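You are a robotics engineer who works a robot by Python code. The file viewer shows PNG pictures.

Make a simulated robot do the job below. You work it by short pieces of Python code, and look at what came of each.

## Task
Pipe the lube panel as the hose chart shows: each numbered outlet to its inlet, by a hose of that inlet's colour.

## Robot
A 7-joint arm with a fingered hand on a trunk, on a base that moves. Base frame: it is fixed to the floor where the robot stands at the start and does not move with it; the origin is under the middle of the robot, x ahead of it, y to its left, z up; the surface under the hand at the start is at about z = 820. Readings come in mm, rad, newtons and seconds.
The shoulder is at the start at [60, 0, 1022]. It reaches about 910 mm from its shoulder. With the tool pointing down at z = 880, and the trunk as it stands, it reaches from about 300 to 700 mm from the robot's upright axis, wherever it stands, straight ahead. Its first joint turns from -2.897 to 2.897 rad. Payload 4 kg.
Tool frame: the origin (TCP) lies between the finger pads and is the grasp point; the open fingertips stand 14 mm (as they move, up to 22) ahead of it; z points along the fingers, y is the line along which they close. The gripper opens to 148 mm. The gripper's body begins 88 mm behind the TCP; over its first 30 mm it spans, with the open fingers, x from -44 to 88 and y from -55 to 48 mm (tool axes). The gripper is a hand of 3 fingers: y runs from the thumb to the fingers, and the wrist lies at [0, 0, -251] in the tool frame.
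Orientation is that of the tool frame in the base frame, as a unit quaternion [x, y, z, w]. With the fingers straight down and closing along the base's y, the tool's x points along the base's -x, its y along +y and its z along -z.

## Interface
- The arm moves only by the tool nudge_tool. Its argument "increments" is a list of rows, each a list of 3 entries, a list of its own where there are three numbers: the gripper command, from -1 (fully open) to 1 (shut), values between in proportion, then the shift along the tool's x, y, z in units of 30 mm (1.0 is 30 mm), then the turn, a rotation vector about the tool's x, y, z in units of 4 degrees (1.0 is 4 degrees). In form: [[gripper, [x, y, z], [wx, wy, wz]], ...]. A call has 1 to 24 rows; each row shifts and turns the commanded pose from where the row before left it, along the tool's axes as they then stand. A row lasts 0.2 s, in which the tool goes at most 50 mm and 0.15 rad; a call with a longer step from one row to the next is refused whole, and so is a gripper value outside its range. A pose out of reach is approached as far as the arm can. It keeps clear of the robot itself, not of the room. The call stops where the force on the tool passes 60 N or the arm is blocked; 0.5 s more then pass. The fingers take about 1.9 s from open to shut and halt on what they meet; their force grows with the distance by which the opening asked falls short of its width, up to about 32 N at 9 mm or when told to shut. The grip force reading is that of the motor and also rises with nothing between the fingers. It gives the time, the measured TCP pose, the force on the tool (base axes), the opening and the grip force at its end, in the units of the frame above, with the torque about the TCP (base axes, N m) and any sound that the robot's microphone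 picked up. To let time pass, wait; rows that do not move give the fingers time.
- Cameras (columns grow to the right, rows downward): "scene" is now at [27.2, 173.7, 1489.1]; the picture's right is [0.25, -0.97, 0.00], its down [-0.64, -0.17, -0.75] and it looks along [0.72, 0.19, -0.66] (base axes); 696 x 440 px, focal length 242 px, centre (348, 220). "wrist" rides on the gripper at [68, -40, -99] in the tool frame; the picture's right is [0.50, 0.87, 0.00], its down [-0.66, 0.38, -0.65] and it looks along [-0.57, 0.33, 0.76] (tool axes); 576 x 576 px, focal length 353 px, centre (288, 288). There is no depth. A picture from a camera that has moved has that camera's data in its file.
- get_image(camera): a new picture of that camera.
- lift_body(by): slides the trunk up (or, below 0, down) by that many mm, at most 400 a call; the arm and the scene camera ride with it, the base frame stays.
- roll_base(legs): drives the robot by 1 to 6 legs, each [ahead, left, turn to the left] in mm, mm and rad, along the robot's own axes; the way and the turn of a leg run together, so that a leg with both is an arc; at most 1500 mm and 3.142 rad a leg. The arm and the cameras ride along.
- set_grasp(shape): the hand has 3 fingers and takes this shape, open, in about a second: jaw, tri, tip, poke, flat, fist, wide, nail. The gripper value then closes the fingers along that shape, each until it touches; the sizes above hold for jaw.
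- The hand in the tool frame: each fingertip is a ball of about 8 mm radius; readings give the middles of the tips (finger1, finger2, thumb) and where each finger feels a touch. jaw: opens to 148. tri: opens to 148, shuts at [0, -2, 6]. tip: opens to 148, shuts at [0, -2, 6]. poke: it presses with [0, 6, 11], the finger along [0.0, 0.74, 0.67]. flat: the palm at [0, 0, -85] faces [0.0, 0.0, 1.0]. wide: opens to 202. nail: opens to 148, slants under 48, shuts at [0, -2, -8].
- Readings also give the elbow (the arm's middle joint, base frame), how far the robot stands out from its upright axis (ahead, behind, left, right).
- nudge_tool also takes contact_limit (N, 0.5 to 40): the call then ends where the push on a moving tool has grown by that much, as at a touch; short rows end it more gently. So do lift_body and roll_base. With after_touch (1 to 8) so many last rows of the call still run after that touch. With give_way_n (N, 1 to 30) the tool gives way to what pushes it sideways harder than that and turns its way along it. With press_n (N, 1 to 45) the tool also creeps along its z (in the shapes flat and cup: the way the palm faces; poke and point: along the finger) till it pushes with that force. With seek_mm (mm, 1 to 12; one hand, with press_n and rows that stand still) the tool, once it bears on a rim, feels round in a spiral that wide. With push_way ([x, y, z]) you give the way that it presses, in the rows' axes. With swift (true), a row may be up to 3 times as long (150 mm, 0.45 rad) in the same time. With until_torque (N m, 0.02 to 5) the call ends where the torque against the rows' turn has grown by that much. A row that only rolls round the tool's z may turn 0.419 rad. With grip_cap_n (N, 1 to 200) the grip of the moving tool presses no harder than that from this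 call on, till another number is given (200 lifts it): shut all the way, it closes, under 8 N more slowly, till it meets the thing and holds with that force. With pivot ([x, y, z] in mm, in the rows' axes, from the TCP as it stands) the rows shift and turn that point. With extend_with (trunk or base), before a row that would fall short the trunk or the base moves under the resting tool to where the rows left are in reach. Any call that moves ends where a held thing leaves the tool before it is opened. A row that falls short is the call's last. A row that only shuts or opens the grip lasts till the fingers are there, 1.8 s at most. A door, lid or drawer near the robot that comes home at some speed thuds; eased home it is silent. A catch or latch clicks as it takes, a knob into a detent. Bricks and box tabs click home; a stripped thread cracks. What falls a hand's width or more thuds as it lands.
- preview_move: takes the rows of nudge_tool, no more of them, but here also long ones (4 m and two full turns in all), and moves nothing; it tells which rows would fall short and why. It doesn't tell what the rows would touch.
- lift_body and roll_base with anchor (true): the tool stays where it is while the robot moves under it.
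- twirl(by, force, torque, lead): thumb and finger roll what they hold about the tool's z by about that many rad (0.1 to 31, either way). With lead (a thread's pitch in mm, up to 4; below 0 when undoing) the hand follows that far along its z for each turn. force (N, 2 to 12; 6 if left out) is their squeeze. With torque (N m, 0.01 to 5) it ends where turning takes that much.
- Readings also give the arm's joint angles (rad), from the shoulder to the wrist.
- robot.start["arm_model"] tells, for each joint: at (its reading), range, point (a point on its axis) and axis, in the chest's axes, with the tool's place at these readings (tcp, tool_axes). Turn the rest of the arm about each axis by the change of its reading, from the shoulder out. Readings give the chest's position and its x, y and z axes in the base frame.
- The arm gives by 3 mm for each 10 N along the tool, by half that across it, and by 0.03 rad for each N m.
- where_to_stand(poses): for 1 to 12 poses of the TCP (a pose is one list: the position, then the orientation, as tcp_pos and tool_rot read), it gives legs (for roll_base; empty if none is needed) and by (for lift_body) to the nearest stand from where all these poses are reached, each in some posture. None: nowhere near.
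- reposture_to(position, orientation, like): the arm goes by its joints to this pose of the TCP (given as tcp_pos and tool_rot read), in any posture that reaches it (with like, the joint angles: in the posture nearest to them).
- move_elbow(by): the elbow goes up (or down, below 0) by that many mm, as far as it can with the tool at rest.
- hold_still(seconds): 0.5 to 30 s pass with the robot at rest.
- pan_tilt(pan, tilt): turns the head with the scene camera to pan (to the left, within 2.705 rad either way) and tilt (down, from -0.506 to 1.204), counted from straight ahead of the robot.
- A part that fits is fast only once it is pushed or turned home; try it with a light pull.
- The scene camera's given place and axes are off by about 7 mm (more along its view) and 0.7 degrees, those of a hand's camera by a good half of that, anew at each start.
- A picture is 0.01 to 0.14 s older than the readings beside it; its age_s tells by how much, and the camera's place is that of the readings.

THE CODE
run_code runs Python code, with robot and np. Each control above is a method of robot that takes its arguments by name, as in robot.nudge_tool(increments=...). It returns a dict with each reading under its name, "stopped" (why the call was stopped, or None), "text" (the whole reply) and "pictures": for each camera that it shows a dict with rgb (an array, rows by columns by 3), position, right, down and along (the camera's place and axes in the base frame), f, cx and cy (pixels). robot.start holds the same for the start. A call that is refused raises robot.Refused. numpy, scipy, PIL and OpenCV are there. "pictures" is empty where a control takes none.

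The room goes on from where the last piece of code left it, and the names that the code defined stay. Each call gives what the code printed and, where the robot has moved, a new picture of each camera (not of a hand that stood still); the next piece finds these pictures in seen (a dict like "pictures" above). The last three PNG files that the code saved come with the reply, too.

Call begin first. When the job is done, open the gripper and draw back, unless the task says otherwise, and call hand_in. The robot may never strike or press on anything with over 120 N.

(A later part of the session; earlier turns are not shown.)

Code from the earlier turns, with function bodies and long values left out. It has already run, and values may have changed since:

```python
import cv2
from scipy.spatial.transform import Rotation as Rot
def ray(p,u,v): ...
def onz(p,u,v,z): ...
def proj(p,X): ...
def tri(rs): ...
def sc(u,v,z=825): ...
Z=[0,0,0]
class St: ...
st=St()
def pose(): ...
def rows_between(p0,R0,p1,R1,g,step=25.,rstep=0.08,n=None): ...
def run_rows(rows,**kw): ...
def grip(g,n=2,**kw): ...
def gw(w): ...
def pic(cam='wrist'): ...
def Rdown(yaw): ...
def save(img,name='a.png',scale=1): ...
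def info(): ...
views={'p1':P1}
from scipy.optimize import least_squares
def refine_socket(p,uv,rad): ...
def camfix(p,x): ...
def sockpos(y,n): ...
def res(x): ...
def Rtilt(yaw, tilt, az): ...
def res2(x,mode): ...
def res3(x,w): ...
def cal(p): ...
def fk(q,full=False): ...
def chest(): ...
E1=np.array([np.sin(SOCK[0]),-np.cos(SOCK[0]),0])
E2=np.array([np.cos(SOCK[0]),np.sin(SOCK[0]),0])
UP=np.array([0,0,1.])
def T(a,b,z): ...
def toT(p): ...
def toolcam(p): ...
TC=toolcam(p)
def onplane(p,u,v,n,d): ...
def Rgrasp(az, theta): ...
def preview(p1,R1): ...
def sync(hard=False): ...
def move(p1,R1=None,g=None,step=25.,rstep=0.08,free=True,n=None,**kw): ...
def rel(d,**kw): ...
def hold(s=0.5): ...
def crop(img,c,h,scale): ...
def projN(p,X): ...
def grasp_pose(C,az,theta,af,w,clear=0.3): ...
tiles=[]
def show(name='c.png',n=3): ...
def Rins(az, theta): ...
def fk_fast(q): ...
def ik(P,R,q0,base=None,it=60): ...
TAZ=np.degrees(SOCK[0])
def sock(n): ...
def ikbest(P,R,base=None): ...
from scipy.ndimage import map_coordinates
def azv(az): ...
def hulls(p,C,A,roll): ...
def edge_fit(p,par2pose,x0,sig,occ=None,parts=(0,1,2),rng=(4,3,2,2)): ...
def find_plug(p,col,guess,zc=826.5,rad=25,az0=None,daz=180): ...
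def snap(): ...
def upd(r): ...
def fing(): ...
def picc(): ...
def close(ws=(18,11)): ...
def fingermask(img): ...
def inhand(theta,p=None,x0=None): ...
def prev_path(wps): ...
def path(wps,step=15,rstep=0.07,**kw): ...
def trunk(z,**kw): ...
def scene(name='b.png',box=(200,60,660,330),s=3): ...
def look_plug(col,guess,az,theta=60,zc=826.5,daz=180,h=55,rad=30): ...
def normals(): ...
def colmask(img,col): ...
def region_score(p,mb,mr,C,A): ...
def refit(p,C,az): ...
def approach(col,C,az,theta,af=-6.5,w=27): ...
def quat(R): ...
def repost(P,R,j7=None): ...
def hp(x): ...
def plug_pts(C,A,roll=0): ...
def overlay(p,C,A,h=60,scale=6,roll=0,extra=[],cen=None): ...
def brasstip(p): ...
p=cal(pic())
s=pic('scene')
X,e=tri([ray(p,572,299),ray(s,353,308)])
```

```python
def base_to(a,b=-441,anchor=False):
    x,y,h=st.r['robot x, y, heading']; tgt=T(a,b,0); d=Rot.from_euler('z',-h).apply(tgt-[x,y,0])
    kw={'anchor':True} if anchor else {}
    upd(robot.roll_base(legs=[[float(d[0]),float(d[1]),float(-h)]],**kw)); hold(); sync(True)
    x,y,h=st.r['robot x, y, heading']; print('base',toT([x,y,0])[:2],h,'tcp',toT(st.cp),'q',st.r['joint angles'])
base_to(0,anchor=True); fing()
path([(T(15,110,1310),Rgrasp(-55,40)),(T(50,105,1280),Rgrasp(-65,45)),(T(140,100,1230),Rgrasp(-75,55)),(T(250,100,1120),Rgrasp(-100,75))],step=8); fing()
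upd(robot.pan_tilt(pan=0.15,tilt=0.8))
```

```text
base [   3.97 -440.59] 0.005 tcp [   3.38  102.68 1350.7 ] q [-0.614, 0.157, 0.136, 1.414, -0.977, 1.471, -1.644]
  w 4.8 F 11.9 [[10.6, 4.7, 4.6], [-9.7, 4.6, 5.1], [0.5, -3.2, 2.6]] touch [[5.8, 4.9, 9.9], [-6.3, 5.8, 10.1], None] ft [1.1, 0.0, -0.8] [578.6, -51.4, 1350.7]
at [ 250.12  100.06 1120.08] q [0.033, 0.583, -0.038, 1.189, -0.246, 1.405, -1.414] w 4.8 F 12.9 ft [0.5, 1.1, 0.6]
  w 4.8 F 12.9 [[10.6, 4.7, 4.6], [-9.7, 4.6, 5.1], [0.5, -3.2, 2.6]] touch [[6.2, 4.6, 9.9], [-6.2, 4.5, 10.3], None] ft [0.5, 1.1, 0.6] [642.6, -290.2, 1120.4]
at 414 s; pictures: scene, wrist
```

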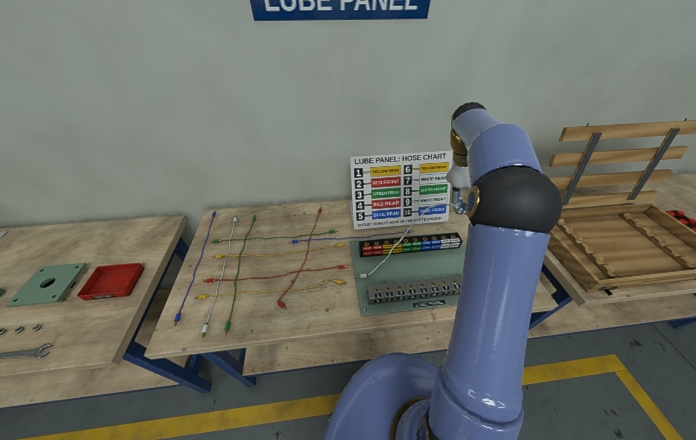

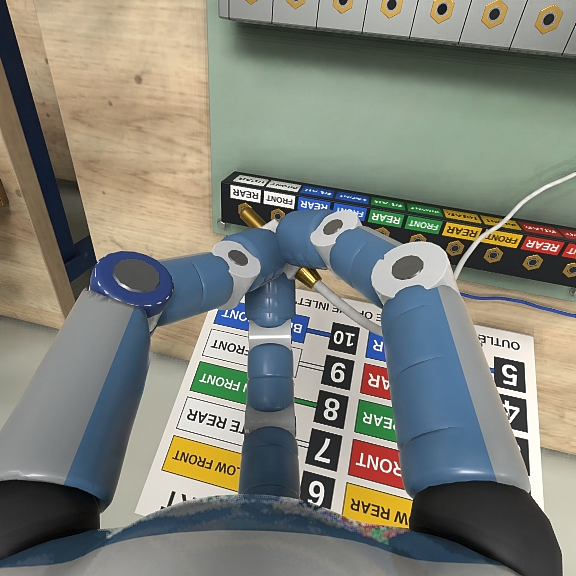

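```python
def hand_score(q,mb,mr,occ,x):
    C,A,ro=hp(x); PP=plug_pts(C,A,ro)
    pin,body,fer=[cv2.convexHull((projN(q,P)-0.5).astype(np.float32)) for P in PP]
    o=np.array([205,175]); lab=np.zeros((140,140),np.uint8)
    for h,v in ((pin,2),(body,1),(fer,2)): cv2.fillConvexPoly(lab,((h-o)*16).astype(np.int32),v,shift=4)
    sl=(slice(175,315),slice(205,345)); lab[occ[sl]]=0
    return ((2*mb[sl]-1.)[lab==1].sum()*0.5+(2*mr[sl]-1.)[lab==2].sum())
def inhand(col,p=None,x0=None,quiet=False):
    if p is None: p=pic()
    q=dict(TC);q['rgb']=p['rgb']; occ=fingermask(p['rgb']); occ0=cv2.erode(occ.astype(np.uint8),np.ones((7,7)))>0
    ft=np.array(st.r['fingertips']); xm=0.5*(ft[0,0]+ft[1,0])*0.5
    if x0 is None:
        mb=colmask(p['rgb'],col); h=cv2.cvtColor(np.ascontiguousarray(p['rgb']),cv2.COLOR_RGB2HSV).astype(int)
        mr=(h[...,0]>=12)&(h[...,0]<=25)&(h[...,1]>125)
        if col=='y': mb=(h[...,0]>=23)&(h[...,0]<=30)&(h[...,1]>150); mr=mr&(h[...,0]<=22)
        cand=[]
        for th in np.arange(14,58,4):
            A=hp([0,0,0,th,0])[1]; N=np.array([0,A[2],-A[1]])
            for s_ in np.arange(0,11,1.5):
                for h_ in np.arange(-1.5,7,1.5):
                    x=np.r_[np.array([xm,5.5,5])+A*s_+N*h_,th,0,0]; cand.append((hand_score(q,mb,mr,occ0,x),tuple(x)))
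        x0=np.array(max(cand)[1])
    x0=np.array(x0); x0[0]=xm; x0[4]=0
    x,e,n=edge_fit(q,hp,x0,np.array([0.25,4,4,10,0.8,0.3]),occ=occ,rng=(4,3,2,2))
    C,A,ro=hp(x); st.tip=C+25*A; st.A=A; st.hx=x
    N=np.cross(A,[1,0,0]); fm=ft[:2].mean(0)
    print('inhand',x,'tip',st.tip,'edge %.2f n %d'%(e,n),'fingers s %.1f h %.1f'%((fm-C)@A,-(fm-C)@N))
    if not quiet: tiles.append(overlay(q,C,A,h=60,scale=4,roll=ro,cen=(275,250))[0])
    return x
def ins_pose(S,az,height):
    th=np.degrees(np.arctan2(-st.A[1],st.A[2])); R=Rins(az,th); a=R@st.A
    R=Rot.from_rotvec(np.cross(a,-UP)).as_matrix()@R
    return S+UP*height-R@st.tip,R
def see_sockets(p,names,verbose=True):
    occ=fingermask(p['rgb']); out={}
    for n in names:
        S=sock(n); d=(S-p['position'])@p['along']
        if d<40: continue
        uv=proj(p,S); rad=353*11/d
        if uv.min()<rad+3 or uv.max()>573-rad: continue
        ring=projN(p,S+np.array([azv(a)*11 for a in range(0,360,30)])).astype(int).clip(0,575)
        if occ[ring[:,1],ring[:,0]].any(): continue
        # rectify the socket plane and match a ring template
        g=np.arange(-16,16.01,0.25); aa,bb=np.meshgrid(g,g); X=S+aa.reshape(-1,1)*E1+bb.reshape(-1,1)*E2
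        UV=projN(p,X)-0.5; im=cv2.remap(p['rgb'],UV[:,0].reshape(aa.shape).astype(np.float32),UV[:,1].reshape(aa.shape).astype(np.float32),cv2.INTER_LINEAR).astype(np.float32)
        y=(im[...,0]-im[...,2])/(im.sum(2)+40); y=np.clip(y,0,0.2).astype(np.float32)
        g2=np.arange(-10.5,10.51,0.25); a2,b2=np.meshgrid(g2,g2); rr=np.hypot(a2,b2)
        t=np.clip(np.minimum((rr-4.4)*2,(8.6-rr)*1),0,1).astype(np.float32)
        m=cv2.matchTemplate(y,t,cv2.TM_CCOEFF_NORMED); i,j=np.unravel_index(m.argmax(),m.shape)
        if m.max()>0.7: out[n]=np.array([j-22,i-22])*0.25
    if verbose: print('sockets',{k:v.tolist() for k,v in out.items()})
    return out
ALL=['o%d'%i for i in range(1,11)]+['i%d'%i for i in range(1,11)]
see_sockets(cal(views['k']),ALL); see_sockets(cal(views['f']),ALL)
tiles.clear(); inhand('w')
P,R=ins_pose(sock('i9'),40,45)
path([(T(290,130,1020),Rgrasp(-125,110)),(P,R)],step=10); hold(); sync()
inhand('w'); p=picc(); see_sockets(p,ALL); show()
```

```text
sockets {'o2': [0.25, 0.0], 'o3': [0.25, 0.0], 'o4': [0.25, 0.0], 'o5': [0.25, 0.0], 'o6': [0.5, 0.0]}
sockets {'o2': [0.0, 0.0], 'o3': [0.0, 0.0], 'o4': [-0.25, 0.0], 'o5': [-0.25, 0.0], 'o6': [-0.25, 0.0], 'i1': [0.25, -0.5], 'i2': [0.0, -0.5], 'i4': [0.0, -0.5], 'i5': [0.0, -0.5]}
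inhand [ 0.17  4.1  15.17 58.99  5.17  0.72] tip [  2.43 -17.24  28.  ] edge 0.33 n 71 fingers s -5.7 h 8.5
at [309.95 176.56 943.31] q [0.962, 1.038, 0.642, 1.567, 0.986, 0.55, -2.276] w 4.8 F 11.9 ft [-1.3, 0.4, -0.3]
inhand [-1.46  4.98 17.46 52.9  -0.98 -0.  ] tip [ -1.89 -14.96  32.54] edge 0.17 n 64 fingers s -7.4 h 10.3
sockets {'i8': [0.25, -0.25], 'i9': [0.5, -0.25], 'i10': [0.5, -0.25]}
at 419 s; pictures: scene, wrist, c.png
```

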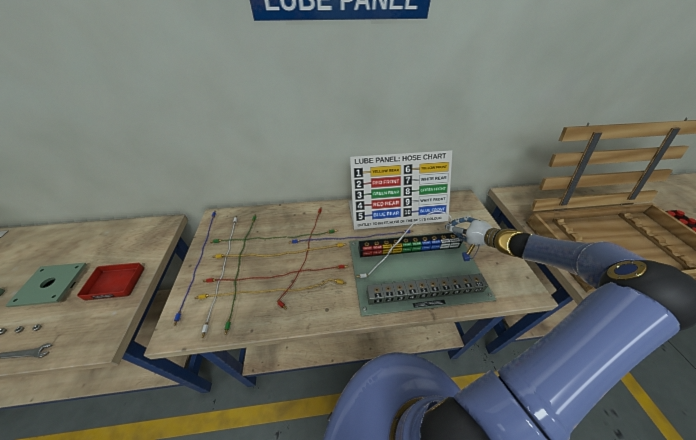

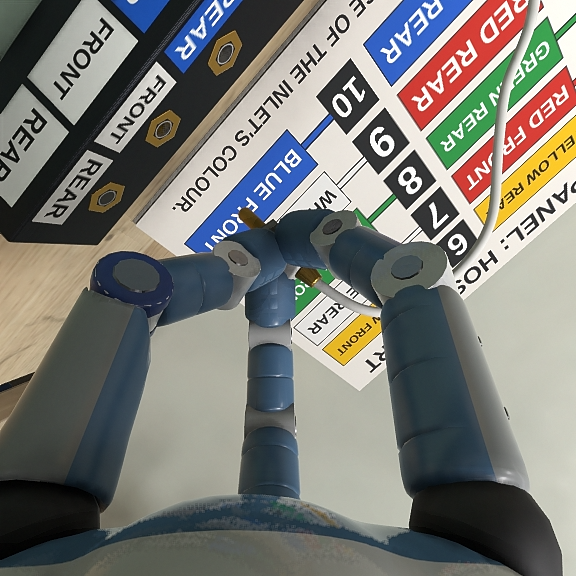

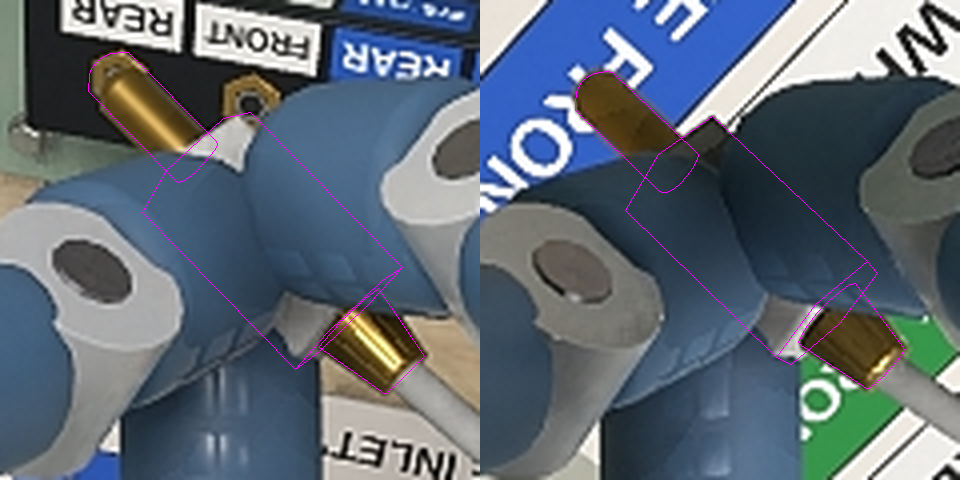

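```python
def edge_fit(p,par2pose,x0,sig,occ=None,parts=(0,1,2),rng=(4,3,2,2)):
    img=cv2.GaussianBlur(p['rgb'].astype(np.float32),(0,0),0.6); img=np.log(img+25)
    x=np.array(x0,float); x0=x.copy()
    for rad in rng:
        C,A,roll=par2pose(x); PP=plug_pts(C,A,roll); UV=[projN(p,P) for P in PP]; HH=hulls(p,C,A,roll); S=[]
        polys=[UV[k][HH[k]].astype(np.float32) for k in range(3)]
        for k in parts:
            h=HH[k]; cen=UV[k][h].mean(0)
            for i in range(len(h)):
                a,b=h[i],h[(i+1)%len(h)]; d=UV[k][b]-UV[k][a]; L=np.linalg.norm(d)
                if L<0.4: continue
                n=np.array([d[1],-d[0]])/L
                if n@(UV[k][a]-cen)<0: n=-n
                m=max(1,int(L/1.5))
                for t in (np.arange(m)+.5)/m:
                    q=UV[k][a]+t*d
                    if not(8<q[0]<568 and 8<q[1]<568): continue
                    if any(cv2.pointPolygonTest(polys[j],(float(q[0]),float(q[1])),True)>-1.5 for j in range(3) if j!=k): continue
                    if occ is not None and occ[int(q[1]),int(q[0])]: continue
                    ts=np.arange(-rad-1,rad+1.01,0.25); pts=q+np.outer(ts,n)-0.5
                    pr=np.array([map_coordinates(img[...,c],[pts[:,1],pts[:,0]],order=1) for c in range(3)]).T
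                    dd=pr[8:]-pr[:-8]; g=np.linalg.norm(dd-0.6*dd.mean(1,keepdims=True),axis=1); j=np.argmax(g*np.exp(-0.5*(ts[4:-4]/(1.5*rad))**2))
                    if g[j]<0.08: continue
                    S.append((k,a,b,t,n,q+n*ts[4+j],min(1,g[j]/0.25)*min(1,L/1.5)))
        if len(S)<8: return x,99,0
        def raw(x):
            C,A,roll=par2pose(x); U=[projN(p,P) for P in plug_pts(C,A,roll)]
            return np.array([w*(n@(U[k][a]*(1-t)+U[k][b]*t-q)) for k,a,b,t,n,q,w in S])
        def f(x):
            r_=raw(x)/0.7
            return np.r_[np.sign(r_)*np.sqrt(np.log1p(r_**2)),(x-x0)/sig]
        x=least_squares(f,x).x
    return x,float(np.median(np.abs(raw(x)))),len(S)
def ins_view(S,p=None):
    p=p or picc(); C=st.cp+st.cR@hp(st.hx)[0]; A=st.cR@st.A
    im,o=crop(p['rgb'],proj(TC,st.tip),60,4); im=im.copy()
    for X,c in ((S,(0,255,255)),(st.cp+st.cR@st.tip,(255,0,255))):
        uv=((proj(p,X)-o)*4).astype(int); cv2.drawMarker(im,tuple(int(x) for x in uv),c,cv2.MARKER_CROSS,12,1)
    tiles.append(im); return p
tiles.clear(); inhand('w',x0=st.hx)
S=sock('i9')+0.4*E1-0.25*E2
P,R=ins_pose(S,40,15); move(P,R,step=6); hold(); sync(); inhand('w',x0=st.hx); see_sockets(picc(),ALL)
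P,R=ins_pose(S,40,4); move(P,R,step=4); hold(); sync(); p=ins_view(S); see_sockets(p,ALL); show()
```

```text
inhand [ 0.11  3.32 15.31 53.   -0.93 -0.24] tip [ -0.3  -16.65  30.35] edge 0.29 n 66 fingers s -7.4 h 7.6
inhand [-0.08  4.28 15.21 52.41 -1.21 -0.05] tip [ -0.61 -15.52  30.46] edge 0.21 n 67 fingers s -6.6 h 8.0
sockets {'i7': [0.75, -0.25], 'i8': [0.75, -0.25], 'i9': [0.75, -0.25]}
sockets {'i7': [0.75, -1.0], 'i8': [0.5, -1.25], 'i9': [0.5, -1.25]}
at 423 s; pictures: scene, wrist, c.png
```

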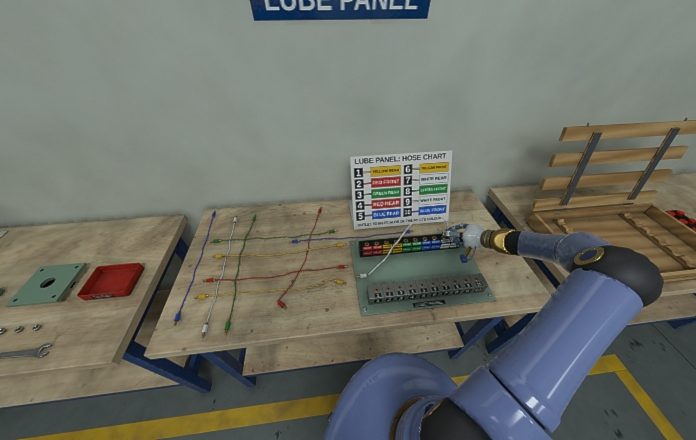

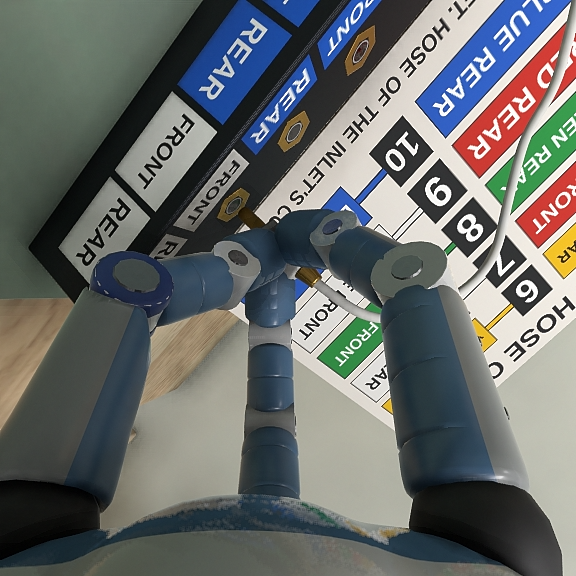

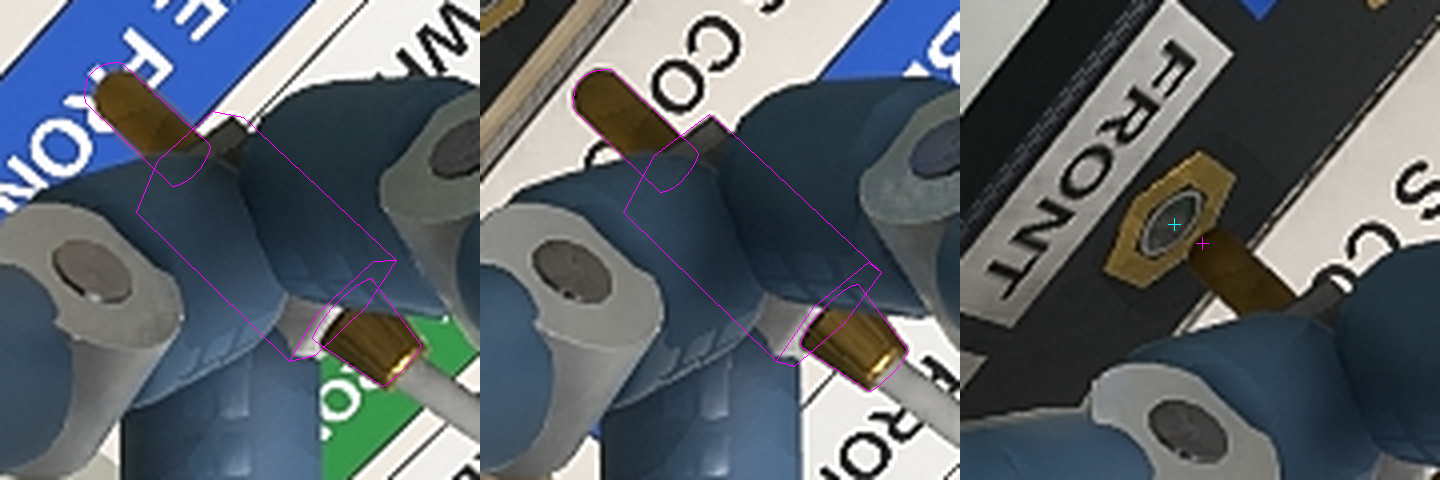

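```python
def tipz(S): return (st.cp+st.cR@st.tip-S)
S=sock('i9')+0.65*E1-0.5*E2
P,R=ins_pose(S,40,2); move(P,R,step=2,free=False)
r=rel([0,0,-9],step=1,contact_limit=2.5,free=False); print(tipz(S)); fing(); ins_view(S)
if not r['stopped']:
    r=rel([0,0,-8],step=1,contact_limit=2.5,free=False); print(tipz(S)); fing(); ins_view(S)
show()
```

```text
STOPPED: stopped in row 9: the force on the tool changed by as much as was asked; the commanded pose now lies on the ro
[ 0.87  0.01 -3.45]
  w 4.7 F 12.5 [[10.6, 4.7, 4.6], [-9.7, 4.6, 5.1], [0.5, -3.2, 2.6]] touch [[6.5, 5.3, 10.2], [-6.1, 3.9, 9.3], None] ft [-0.4, 0.0, 0.2] [732.8, -327.7, 896.4]
at 426 s; pictures: scene, wrist, c.png
```

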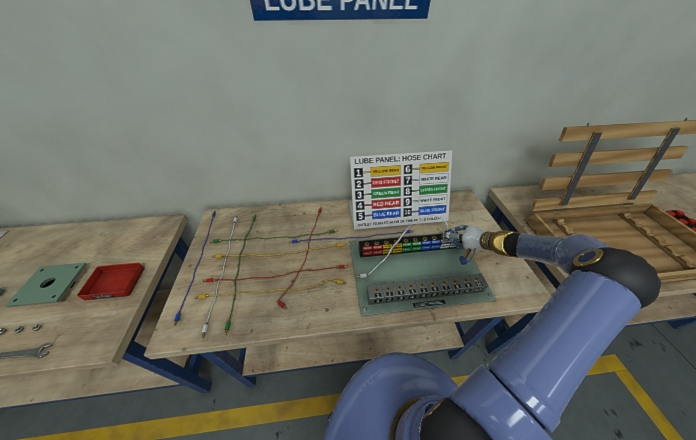

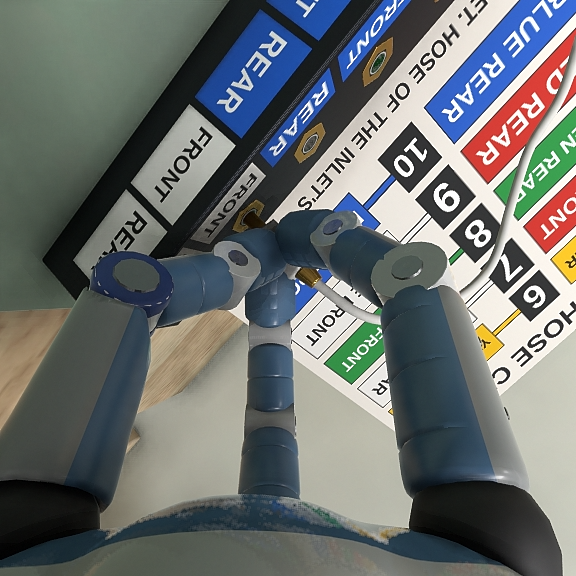

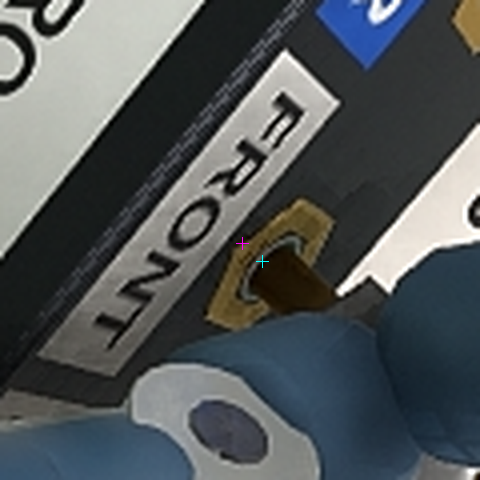

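```python
for lim in (4,8):
    r=rel([0,0,-13.5-tipz(S)[2]-1],step=1,contact_limit=lim,free=False); print(lim,tipz(S)); fing(); ins_view(S); print([l for l in r['text'].split('\n') if 'heard' in l or 'stopped' in l])
    if not r['stopped']: break
show()
```

```text
STOPPED: stopped in row 6: the force on the tool changed by as much as was asked; the commanded pose now lies on the ro
4 [ 0.1  -0.03 -6.72]
  w 4.7 F 12.3 [[10.6, 4.7, 4.6], [-9.7, 4.6, 5.1], [0.5, -3.2, 2.6]] touch [[5.9, 4.9, 10.1], [-6.2, 4.6, 10.1], None] ft [-0.9, -0.5, -3.0] [732.0, -327.8, 893.1]
["stopped in row 6: the force on the tool changed by as much as was asked; the commanded pose now lies on the row's line, as far along as the tool got"]
8 [  0.1   -0.03 -14.5 ]
  w 3.6 F 11.7 [[10.8, 4.4, 5.2], [-10.5, 5.1, 5.8], [0.7, -2.2, 2.6]] touch [[6.2, 6.3, 11.2], [-5.8, 6.5, 9.7], None] ft [-0.3, -1.0, 6.4] [731.3, -328.5, 888.8]
[]
at 429 s; pictures: scene, wrist, c.png
```

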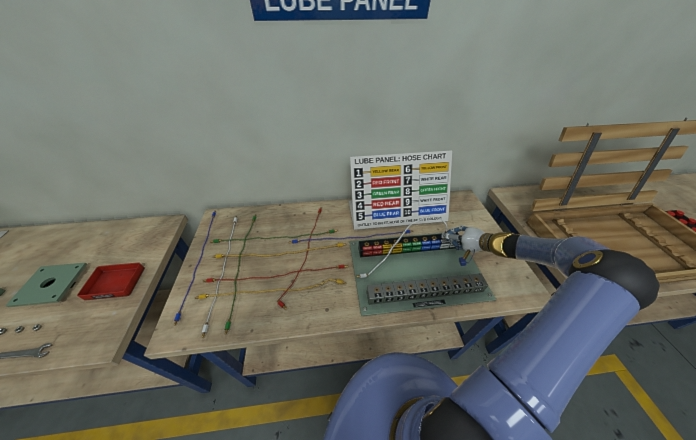

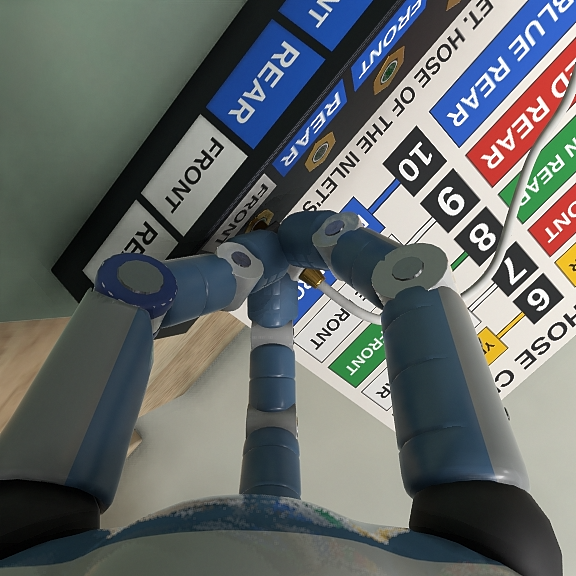

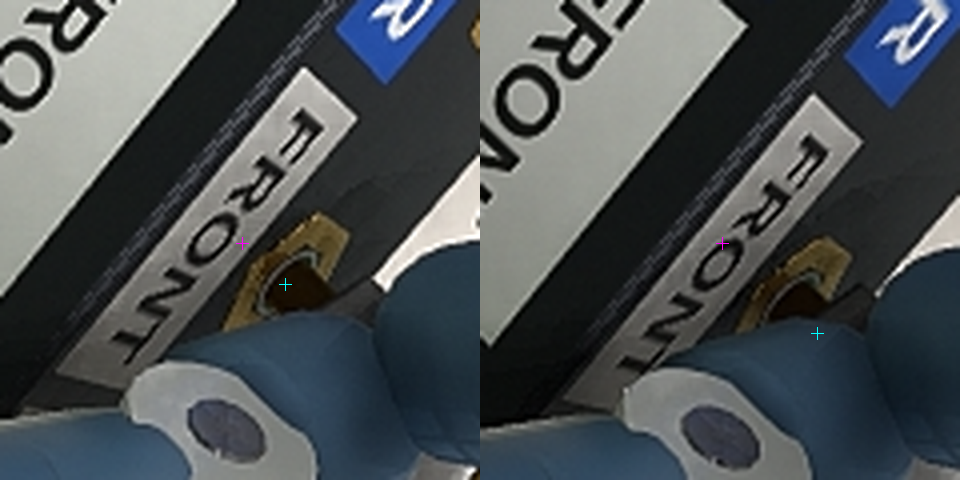

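```python
def meas(S):
    p,R=pose(); return p+R@st.tip-S
for k in range(3):
    r=run_rows(rows_between(st.cp,st.cR,st.cp-UP*2,st.cR,1.0,n=2)+[[1.0,Z,Z]]*2); print(meas(S),r.get('mean force')); fing(); snap()
    if r['stopped'] or 'heard' in r['text'] or r['ft_force'][2]>16: break
sync(True); show()
```

```text
[  0.26   0.62 -11.54] [-0.64, -0.8, 8.59]
  w 3.6 F 12.0 [[9.5, 5.3, 6.2], [-10.5, 6.1, 4.2], [-0.1, -1.7, 2.9]] touch [[7.0, 6.2, 10.2], [-5.2, 7.5, 10.3], None] ft [0.1, 0.2, 7.5] [732.0, -327.2, 888.2]
[ -0.1   -0.41 -12.51] [-1.13, -0.61, 10.26]
  w 3.6 F 11.9 [[9.8, 5.1, 7.0], [-10.5, 6.1, 4.2], [-0.1, -1.7, 2.9]] touch [[5.7, 7.3, 9.4], [-4.7, 6.8, 9.9], None] ft [-1.5, -1.1, 10.6] [731.6, -328.3, 887.2]
[ -1.1    0.19 -15.61] [-1.39, -0.75, 10.9]
  w 3.6 F 12.0 [[11.3, 6.2, 6.9], [-10.5, 6.1, 4.2], [-0.1, -1.7, 2.9]] touch [[5.4, 7.8, 11.1], [-5.5, 8.1, 9.9], None] ft [-1.6, -0.7, 10.2] [730.6, -327.7, 884.1]
at 432 s; pictures: scene, wrist, c.png
```

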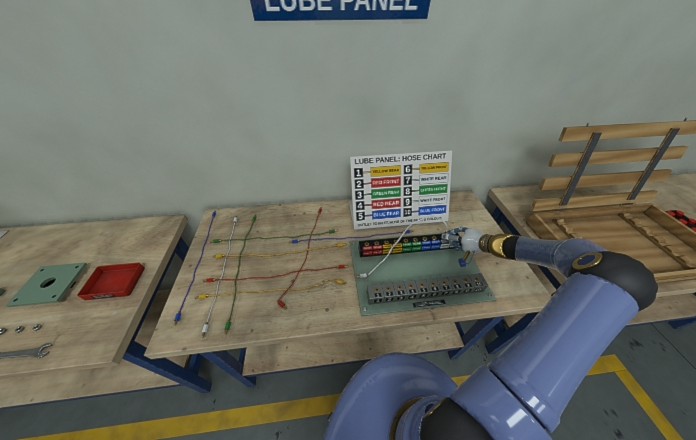

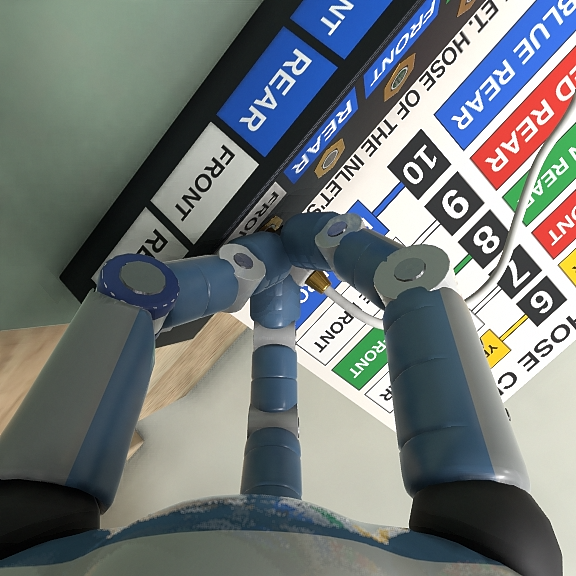

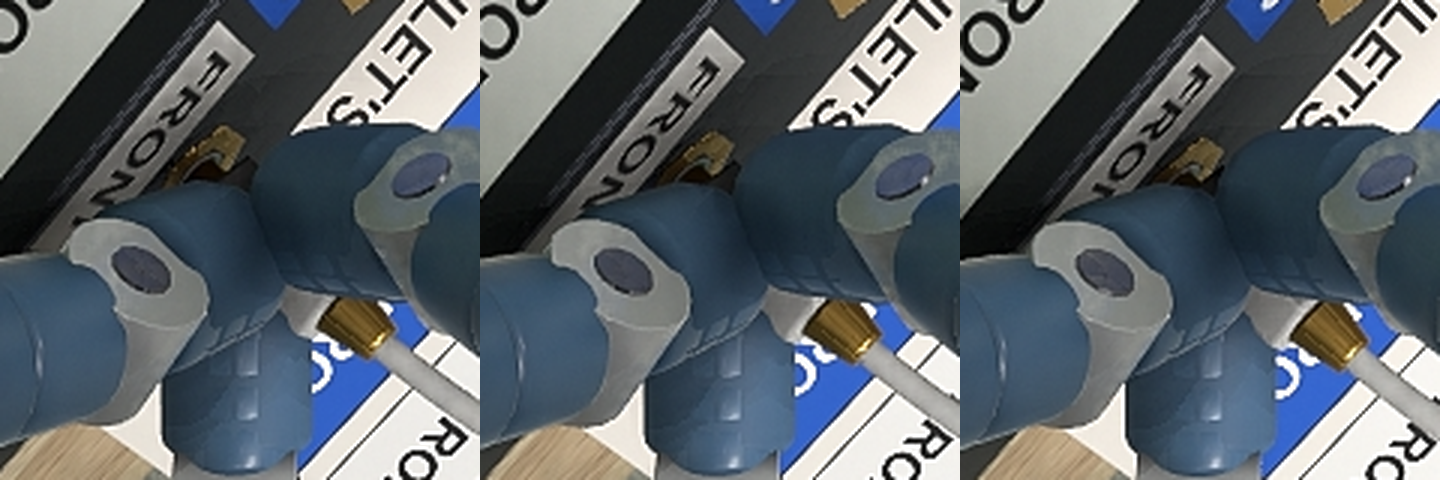

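```python
def backdir():
    z=st.cR[:,2].copy(); z[2]=0; return -z/np.linalg.norm(z)
b=backdir()
rel(UP*3.5,step=2,free=False); fing()
rel(b*8+UP*9,g=gw(15),n=4,free=False); fing()
rel(b*10+UP*25,step=8)
grip(gw(60)); move(S+UP*52+b*5,Rins(40,25),step=8); hold(); sync()
def socket_fit(p,n,col=None,gap0=3):
    S=sock(n); occ=fingermask(p['rgb']); best=None
    f=lambda x:(S+np.array([x[0],x[1],11+x[2]]),np.array([x[3],x[4],-1.]),x[5])
    for g0 in (0,4):
      for ro in (0,0.35,0.7):
        x,e,m=edge_fit(p,f,[0,0,g0,0,0,ro],np.array([0.3,0.3,5,0.02,0.02,1]),occ=occ,parts=(1,2),rng=(5,3,2))
        if best is None or e<best[1]: best=(x,e,m)
    x,e,m=best; print('plug in',n,'gap %.1f'%x[2],x,'edge %.2f n %d'%(e,m))
    C,A,ro=f(x); tiles.append(overlay(p,C,A,h=60,scale=4,roll=ro)[0]); tiles.append(crop(p['rgb'],proj(p,C),60,4)[0]); return x
p=picc(); socket_fit(p,'i9'); show()
```

```text
w 3.6 F 12.2 [[11.3, 6.2, 6.9], [-10.5, 6.1, 4.2], [-0.1, -1.7, 2.9]] touch [[5.8, 6.6, 9.9], [-5.6, 6.7, 10.1], None] ft [-0.8, 0.6, 2.6] [730.5, -327.6, 884.6]
  w 15.3 F 0.2 [[12.6, 8.0, 5.5], [-12.7, 8.4, 6.3], [-0.2, -15.7, 5.7]] touch [None, None, [-0.6, -22.1, 9.6]] ft [0.5, -0.3, 0.6] [725.4, -332.6, 894.0]
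plug in i9 gap 3.1 [-0.2  -1.46  3.13 -0.01  0.01  0.17] edge 0.20 n 89
at 438 s; pictures: scene, wrist, c.png
```

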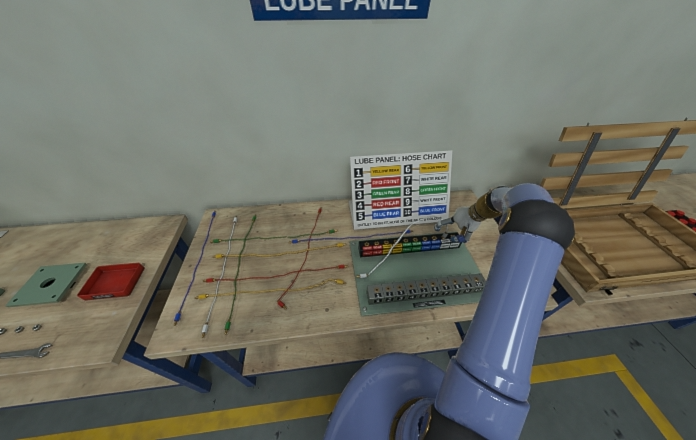

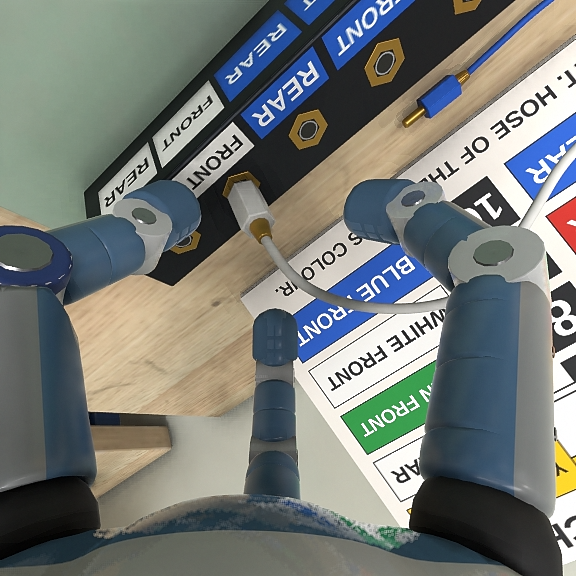

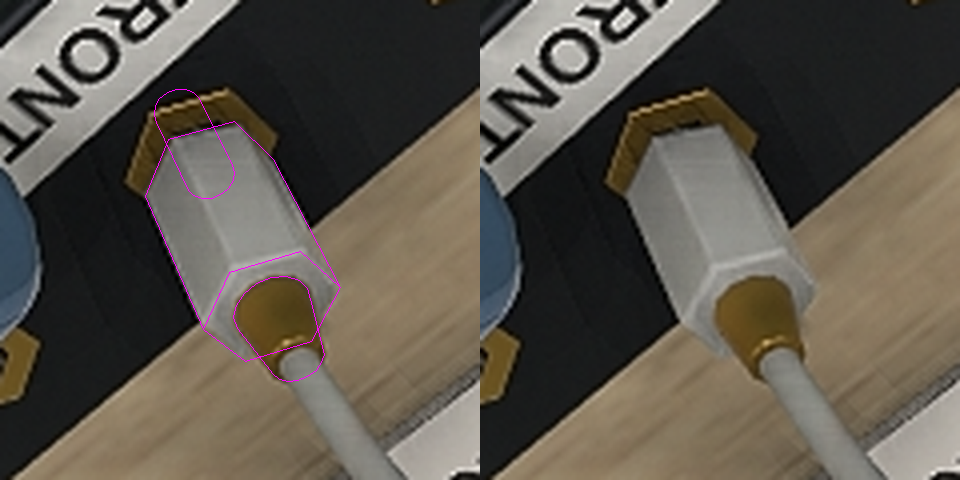

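```python
R=Rins(TAZ-15,0); P=S+UP*(3+15+6)
ok=prev_path([(P+UP*45,R),(P,R)])
if not ok: base_to(90,anchor=True)
path([(P+UP*45,R)],step=10); grip(gw(28),n=1); snap()
move(P,step=3,contact_limit=3); fing(); snap()
grip(1.0,n=3,grip_cap_n=5); fing(); grip(1.0,n=3,grip_cap_n=30); fing(); snap()
show()
```

```text
at [304.57 189.79 937.91] q [0.07, 1.143, -0.358, 0.726, 0.333, 1.311, -0.318] w 58.1 F 0.0 ft [-0.1, -0.3, 0.1]
  w 26.8 F 0.1 [[19.3, 11.2, 6.4], [-19.5, 10.3, 5.6], [0.2, -22.2, 6.1]] touch None ft [0.2, 0.3, -0.2] [744.3, -317.1, 893.5]
  w 8.4 F 5.6 [[11.0, 6.7, 6.4], [-10.9, 7.2, 5.8], [0.3, -12.6, 5.9]] touch [[6.4, 1.9, 5.9], [-5.1, 4.9, 5.6], [-1.4, -6.5, 7.2]] ft [-1.3, -0.4, 0.5] [744.0, -317.5, 893.2]
  w 9.2 F 30.2 [[11.5, 4.0, 4.7], [-6.3, 8.2, 4.7], [0.3, -9.7, 5.0]] touch [[8.0, 1.6, 5.5], [-2.8, 6.6, 5.0], [0.2, -6.8, 5.2]] ft [-1.8, -2.4, 0.1] [744.1, -318.9, 892.1]
at 448 s; pictures: scene, wrist, c.png
```

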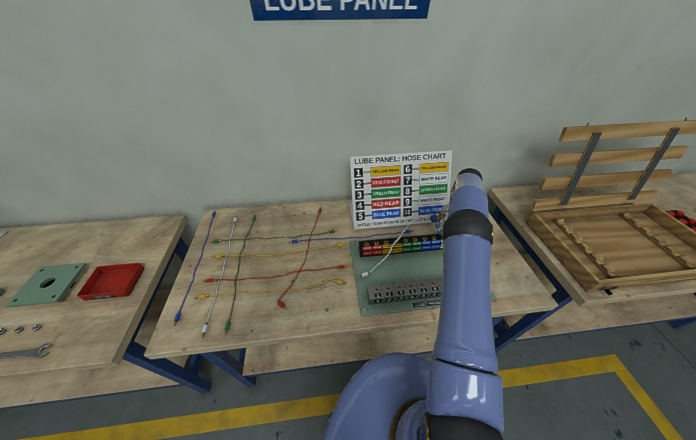

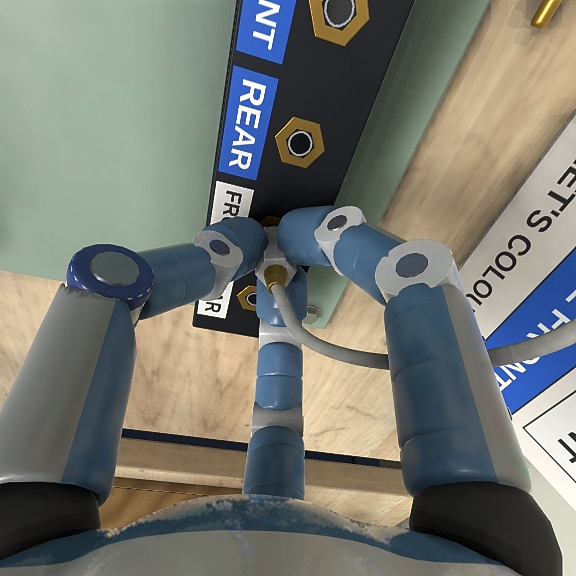

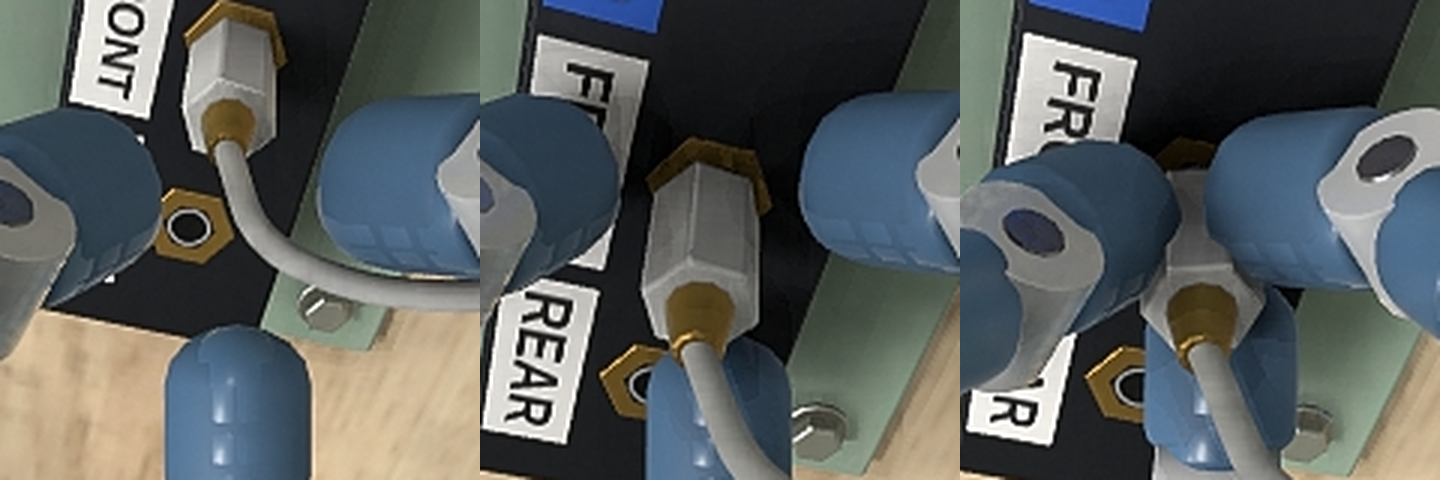

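```python
for k in range(10):
    r=run_rows(rows_between(st.cp,st.cR,st.cp-UP*1.5,st.cR,1.0,n=1)+[[1.0,Z,Z]]*2); st.cp=st.cp-UP*1.5
    print(round(st.cp[2],1),r['tcp_pos'][2],r.get('mean force'),np.mean(r['fingertips'],0),r['finger_force'])
    if r['stopped'] or 'heard' in r['text'] or r['ft_force'][2]>26: break
snap(); show()
```

```text
891.6 891.9 [-1.66, -2.01, 1.38] [2.17 0.63 4.67] 29.9
890.1 891.7 [-2.88, -2.2, 4.12] [2.17 0.63 4.67] 29.3
888.6 891.6 [-3.24, -2.46, 6.19] [2.17 0.63 4.67] 30.3
887.1 890.9 [-3.45, -3.28, 9.91] [2.47 0.67 4.8 ] 29.7
885.6 890.6 [-3.64, -2.82, 11.72] [2.73 0.6  4.7 ] 30.5
884.1 890.6 [-3.92, -2.3, 13.0] [2.83 0.23 4.07] 30.1
882.6 888.3 [-4.49, -3.73, 12.92] [4.   0.47 3.9 ] 29.9
881.1 888.3 [-3.19, -5.18, 12.85] [4.13 0.2  4.2 ] 30.0
  >> heard: snap
879.6 885.6 [-3.8, -5.78, 12.47] [ 4.3 -0.1  3.1] 30.2
at 454 s; pictures: scene, wrist, c.png
```

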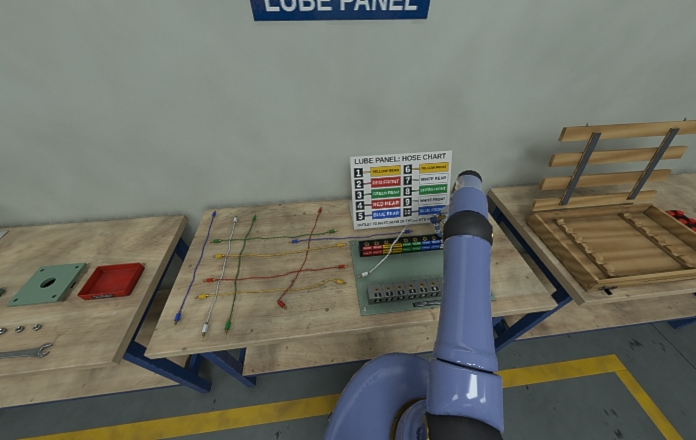

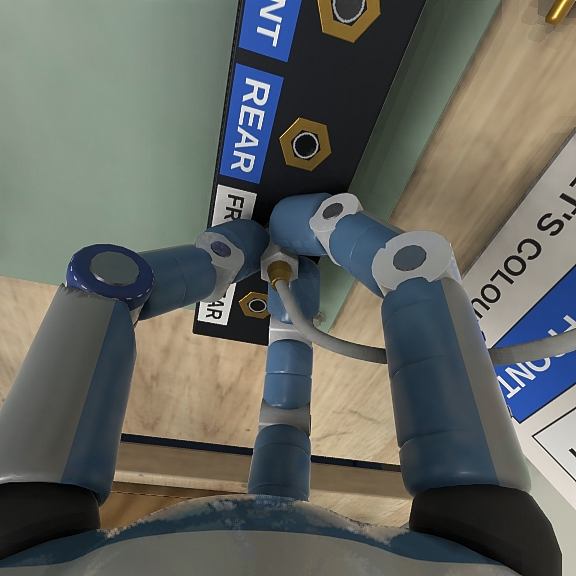

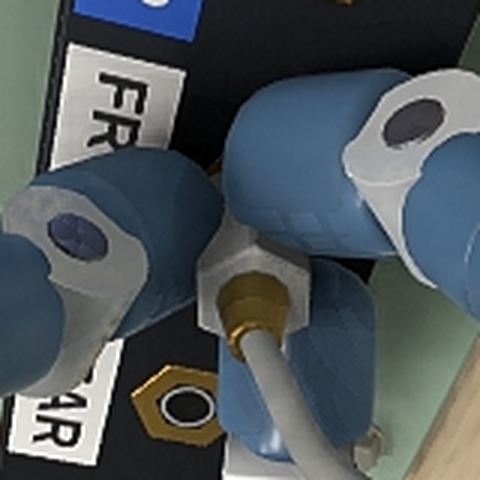

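```python
move(st.cp+UP*7,step=2,free=False); fing()
grip(gw(27),grip_cap_n=10); move(S+UP*21,step=2,free=False); hold(); sync()
grip(1.0,n=3,grip_cap_n=12); fing()
r=rel(UP*4,step=1,free=False); r=grip(1.0,n=2); print('pull',r.get('mean force'),r['tcp_pos'])
rel(-UP*4,step=1,free=False); grip(gw(27)); rel(UP*25,step=5)
grip(gw(50)); move(S+UP*55,Rins(TAZ-15,20),step=8); hold(); sync()
p=picc(); socket_fit(p,'i9'); show()
```

```text
w 9.5 F 29.8 [[14.5, -1.0, 3.1], [-1.5, 9.9, 1.9], [-0.6, -9.9, 4.0]] touch [[11.0, -0.4, 4.2], [1.8, 6.9, 2.7], [1.6, -6.1, 4.1]] ft [-4.9, -7.0, -0.9] [743.2, -321.7, 885.8]
  w 7.0 F 8.2 [[10.8, 5.9, 6.0], [-10.1, 6.0, 6.5], [-0.6, -13.7, 6.4]] touch [[4.5, 4.7, 5.9], [-6.0, 1.6, 5.6], [0.5, -8.4, 6.7]] ft [-0.2, -0.3, 0.6] [743.8, -317.5, 889.7]
pull [-1.08, 0.37, -6.54] [743.9, -318.6, 890.7]
plug in i9 gap 2.9 [-0.63 -0.4   2.86  0.   -0.    0.32] edge 0.24 n 86
at 470 s; pictures: scene, wrist, c.png
```

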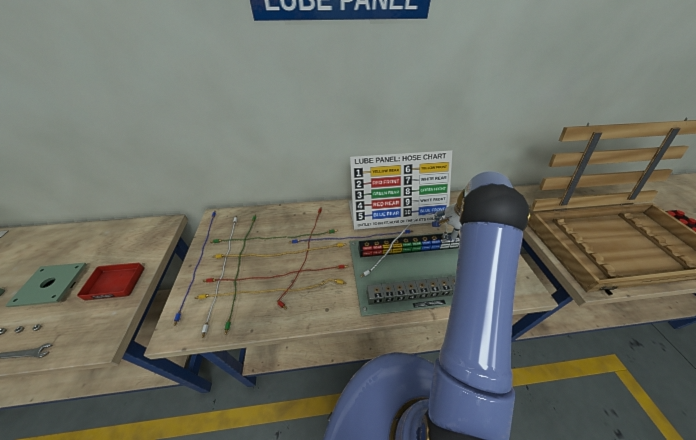

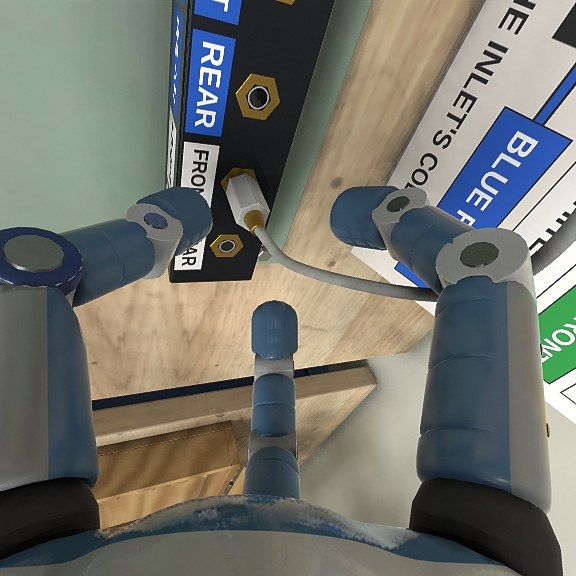

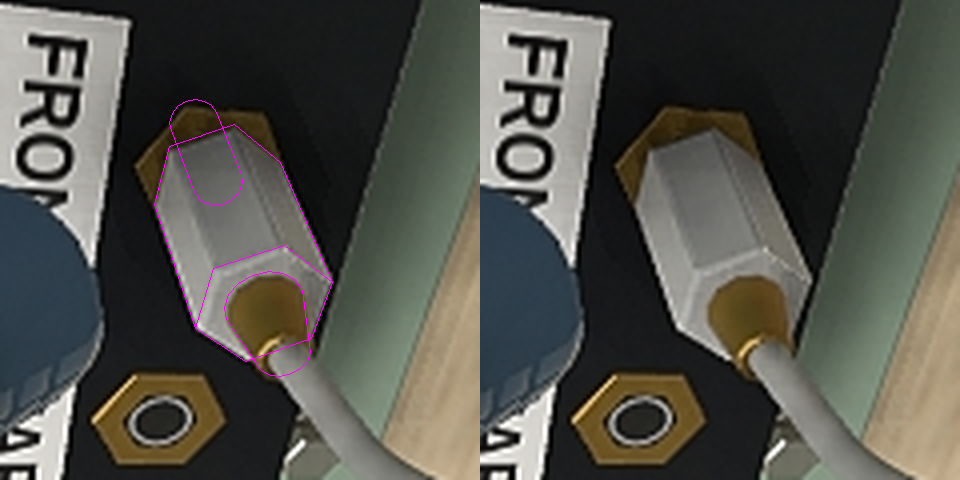

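```python
def side_view(n,az,theta=62,back=35,up=32):
    S=sock(n); P=S-azv(az)*back+UP*up
    path([(P+UP*25,Rins(az,theta))],step=12); grip(gw(30),n=1); move(P,step=8); hold(); sync()
    p=picc(); see_sockets(p,ALL); x=socket_fit(p,n); return p
grip(gw(30)); rel(-E2*40+UP*10,step=10)
p=side_view('i9',35); tiles.clear(); save(crop(p['rgb'],proj(p,S+UP*10),50,9)[0],'c.png')
```

```text
at [315.66 157.44 925.95] q [1.201, 1.237, 0.941, 1.635, 0.607, 0.361, -2.028] w 30.6 F 0.0 ft [0.8, 0.6, -0.1]
sockets {'i8': [0.5, 1.0]}
plug in i9 gap 3.4 [ 0.1  -0.61  3.36 -0.    0.    0.9 ] edge 0.18 n 90
at 478 s; pictures: scene, wrist, c.png
```

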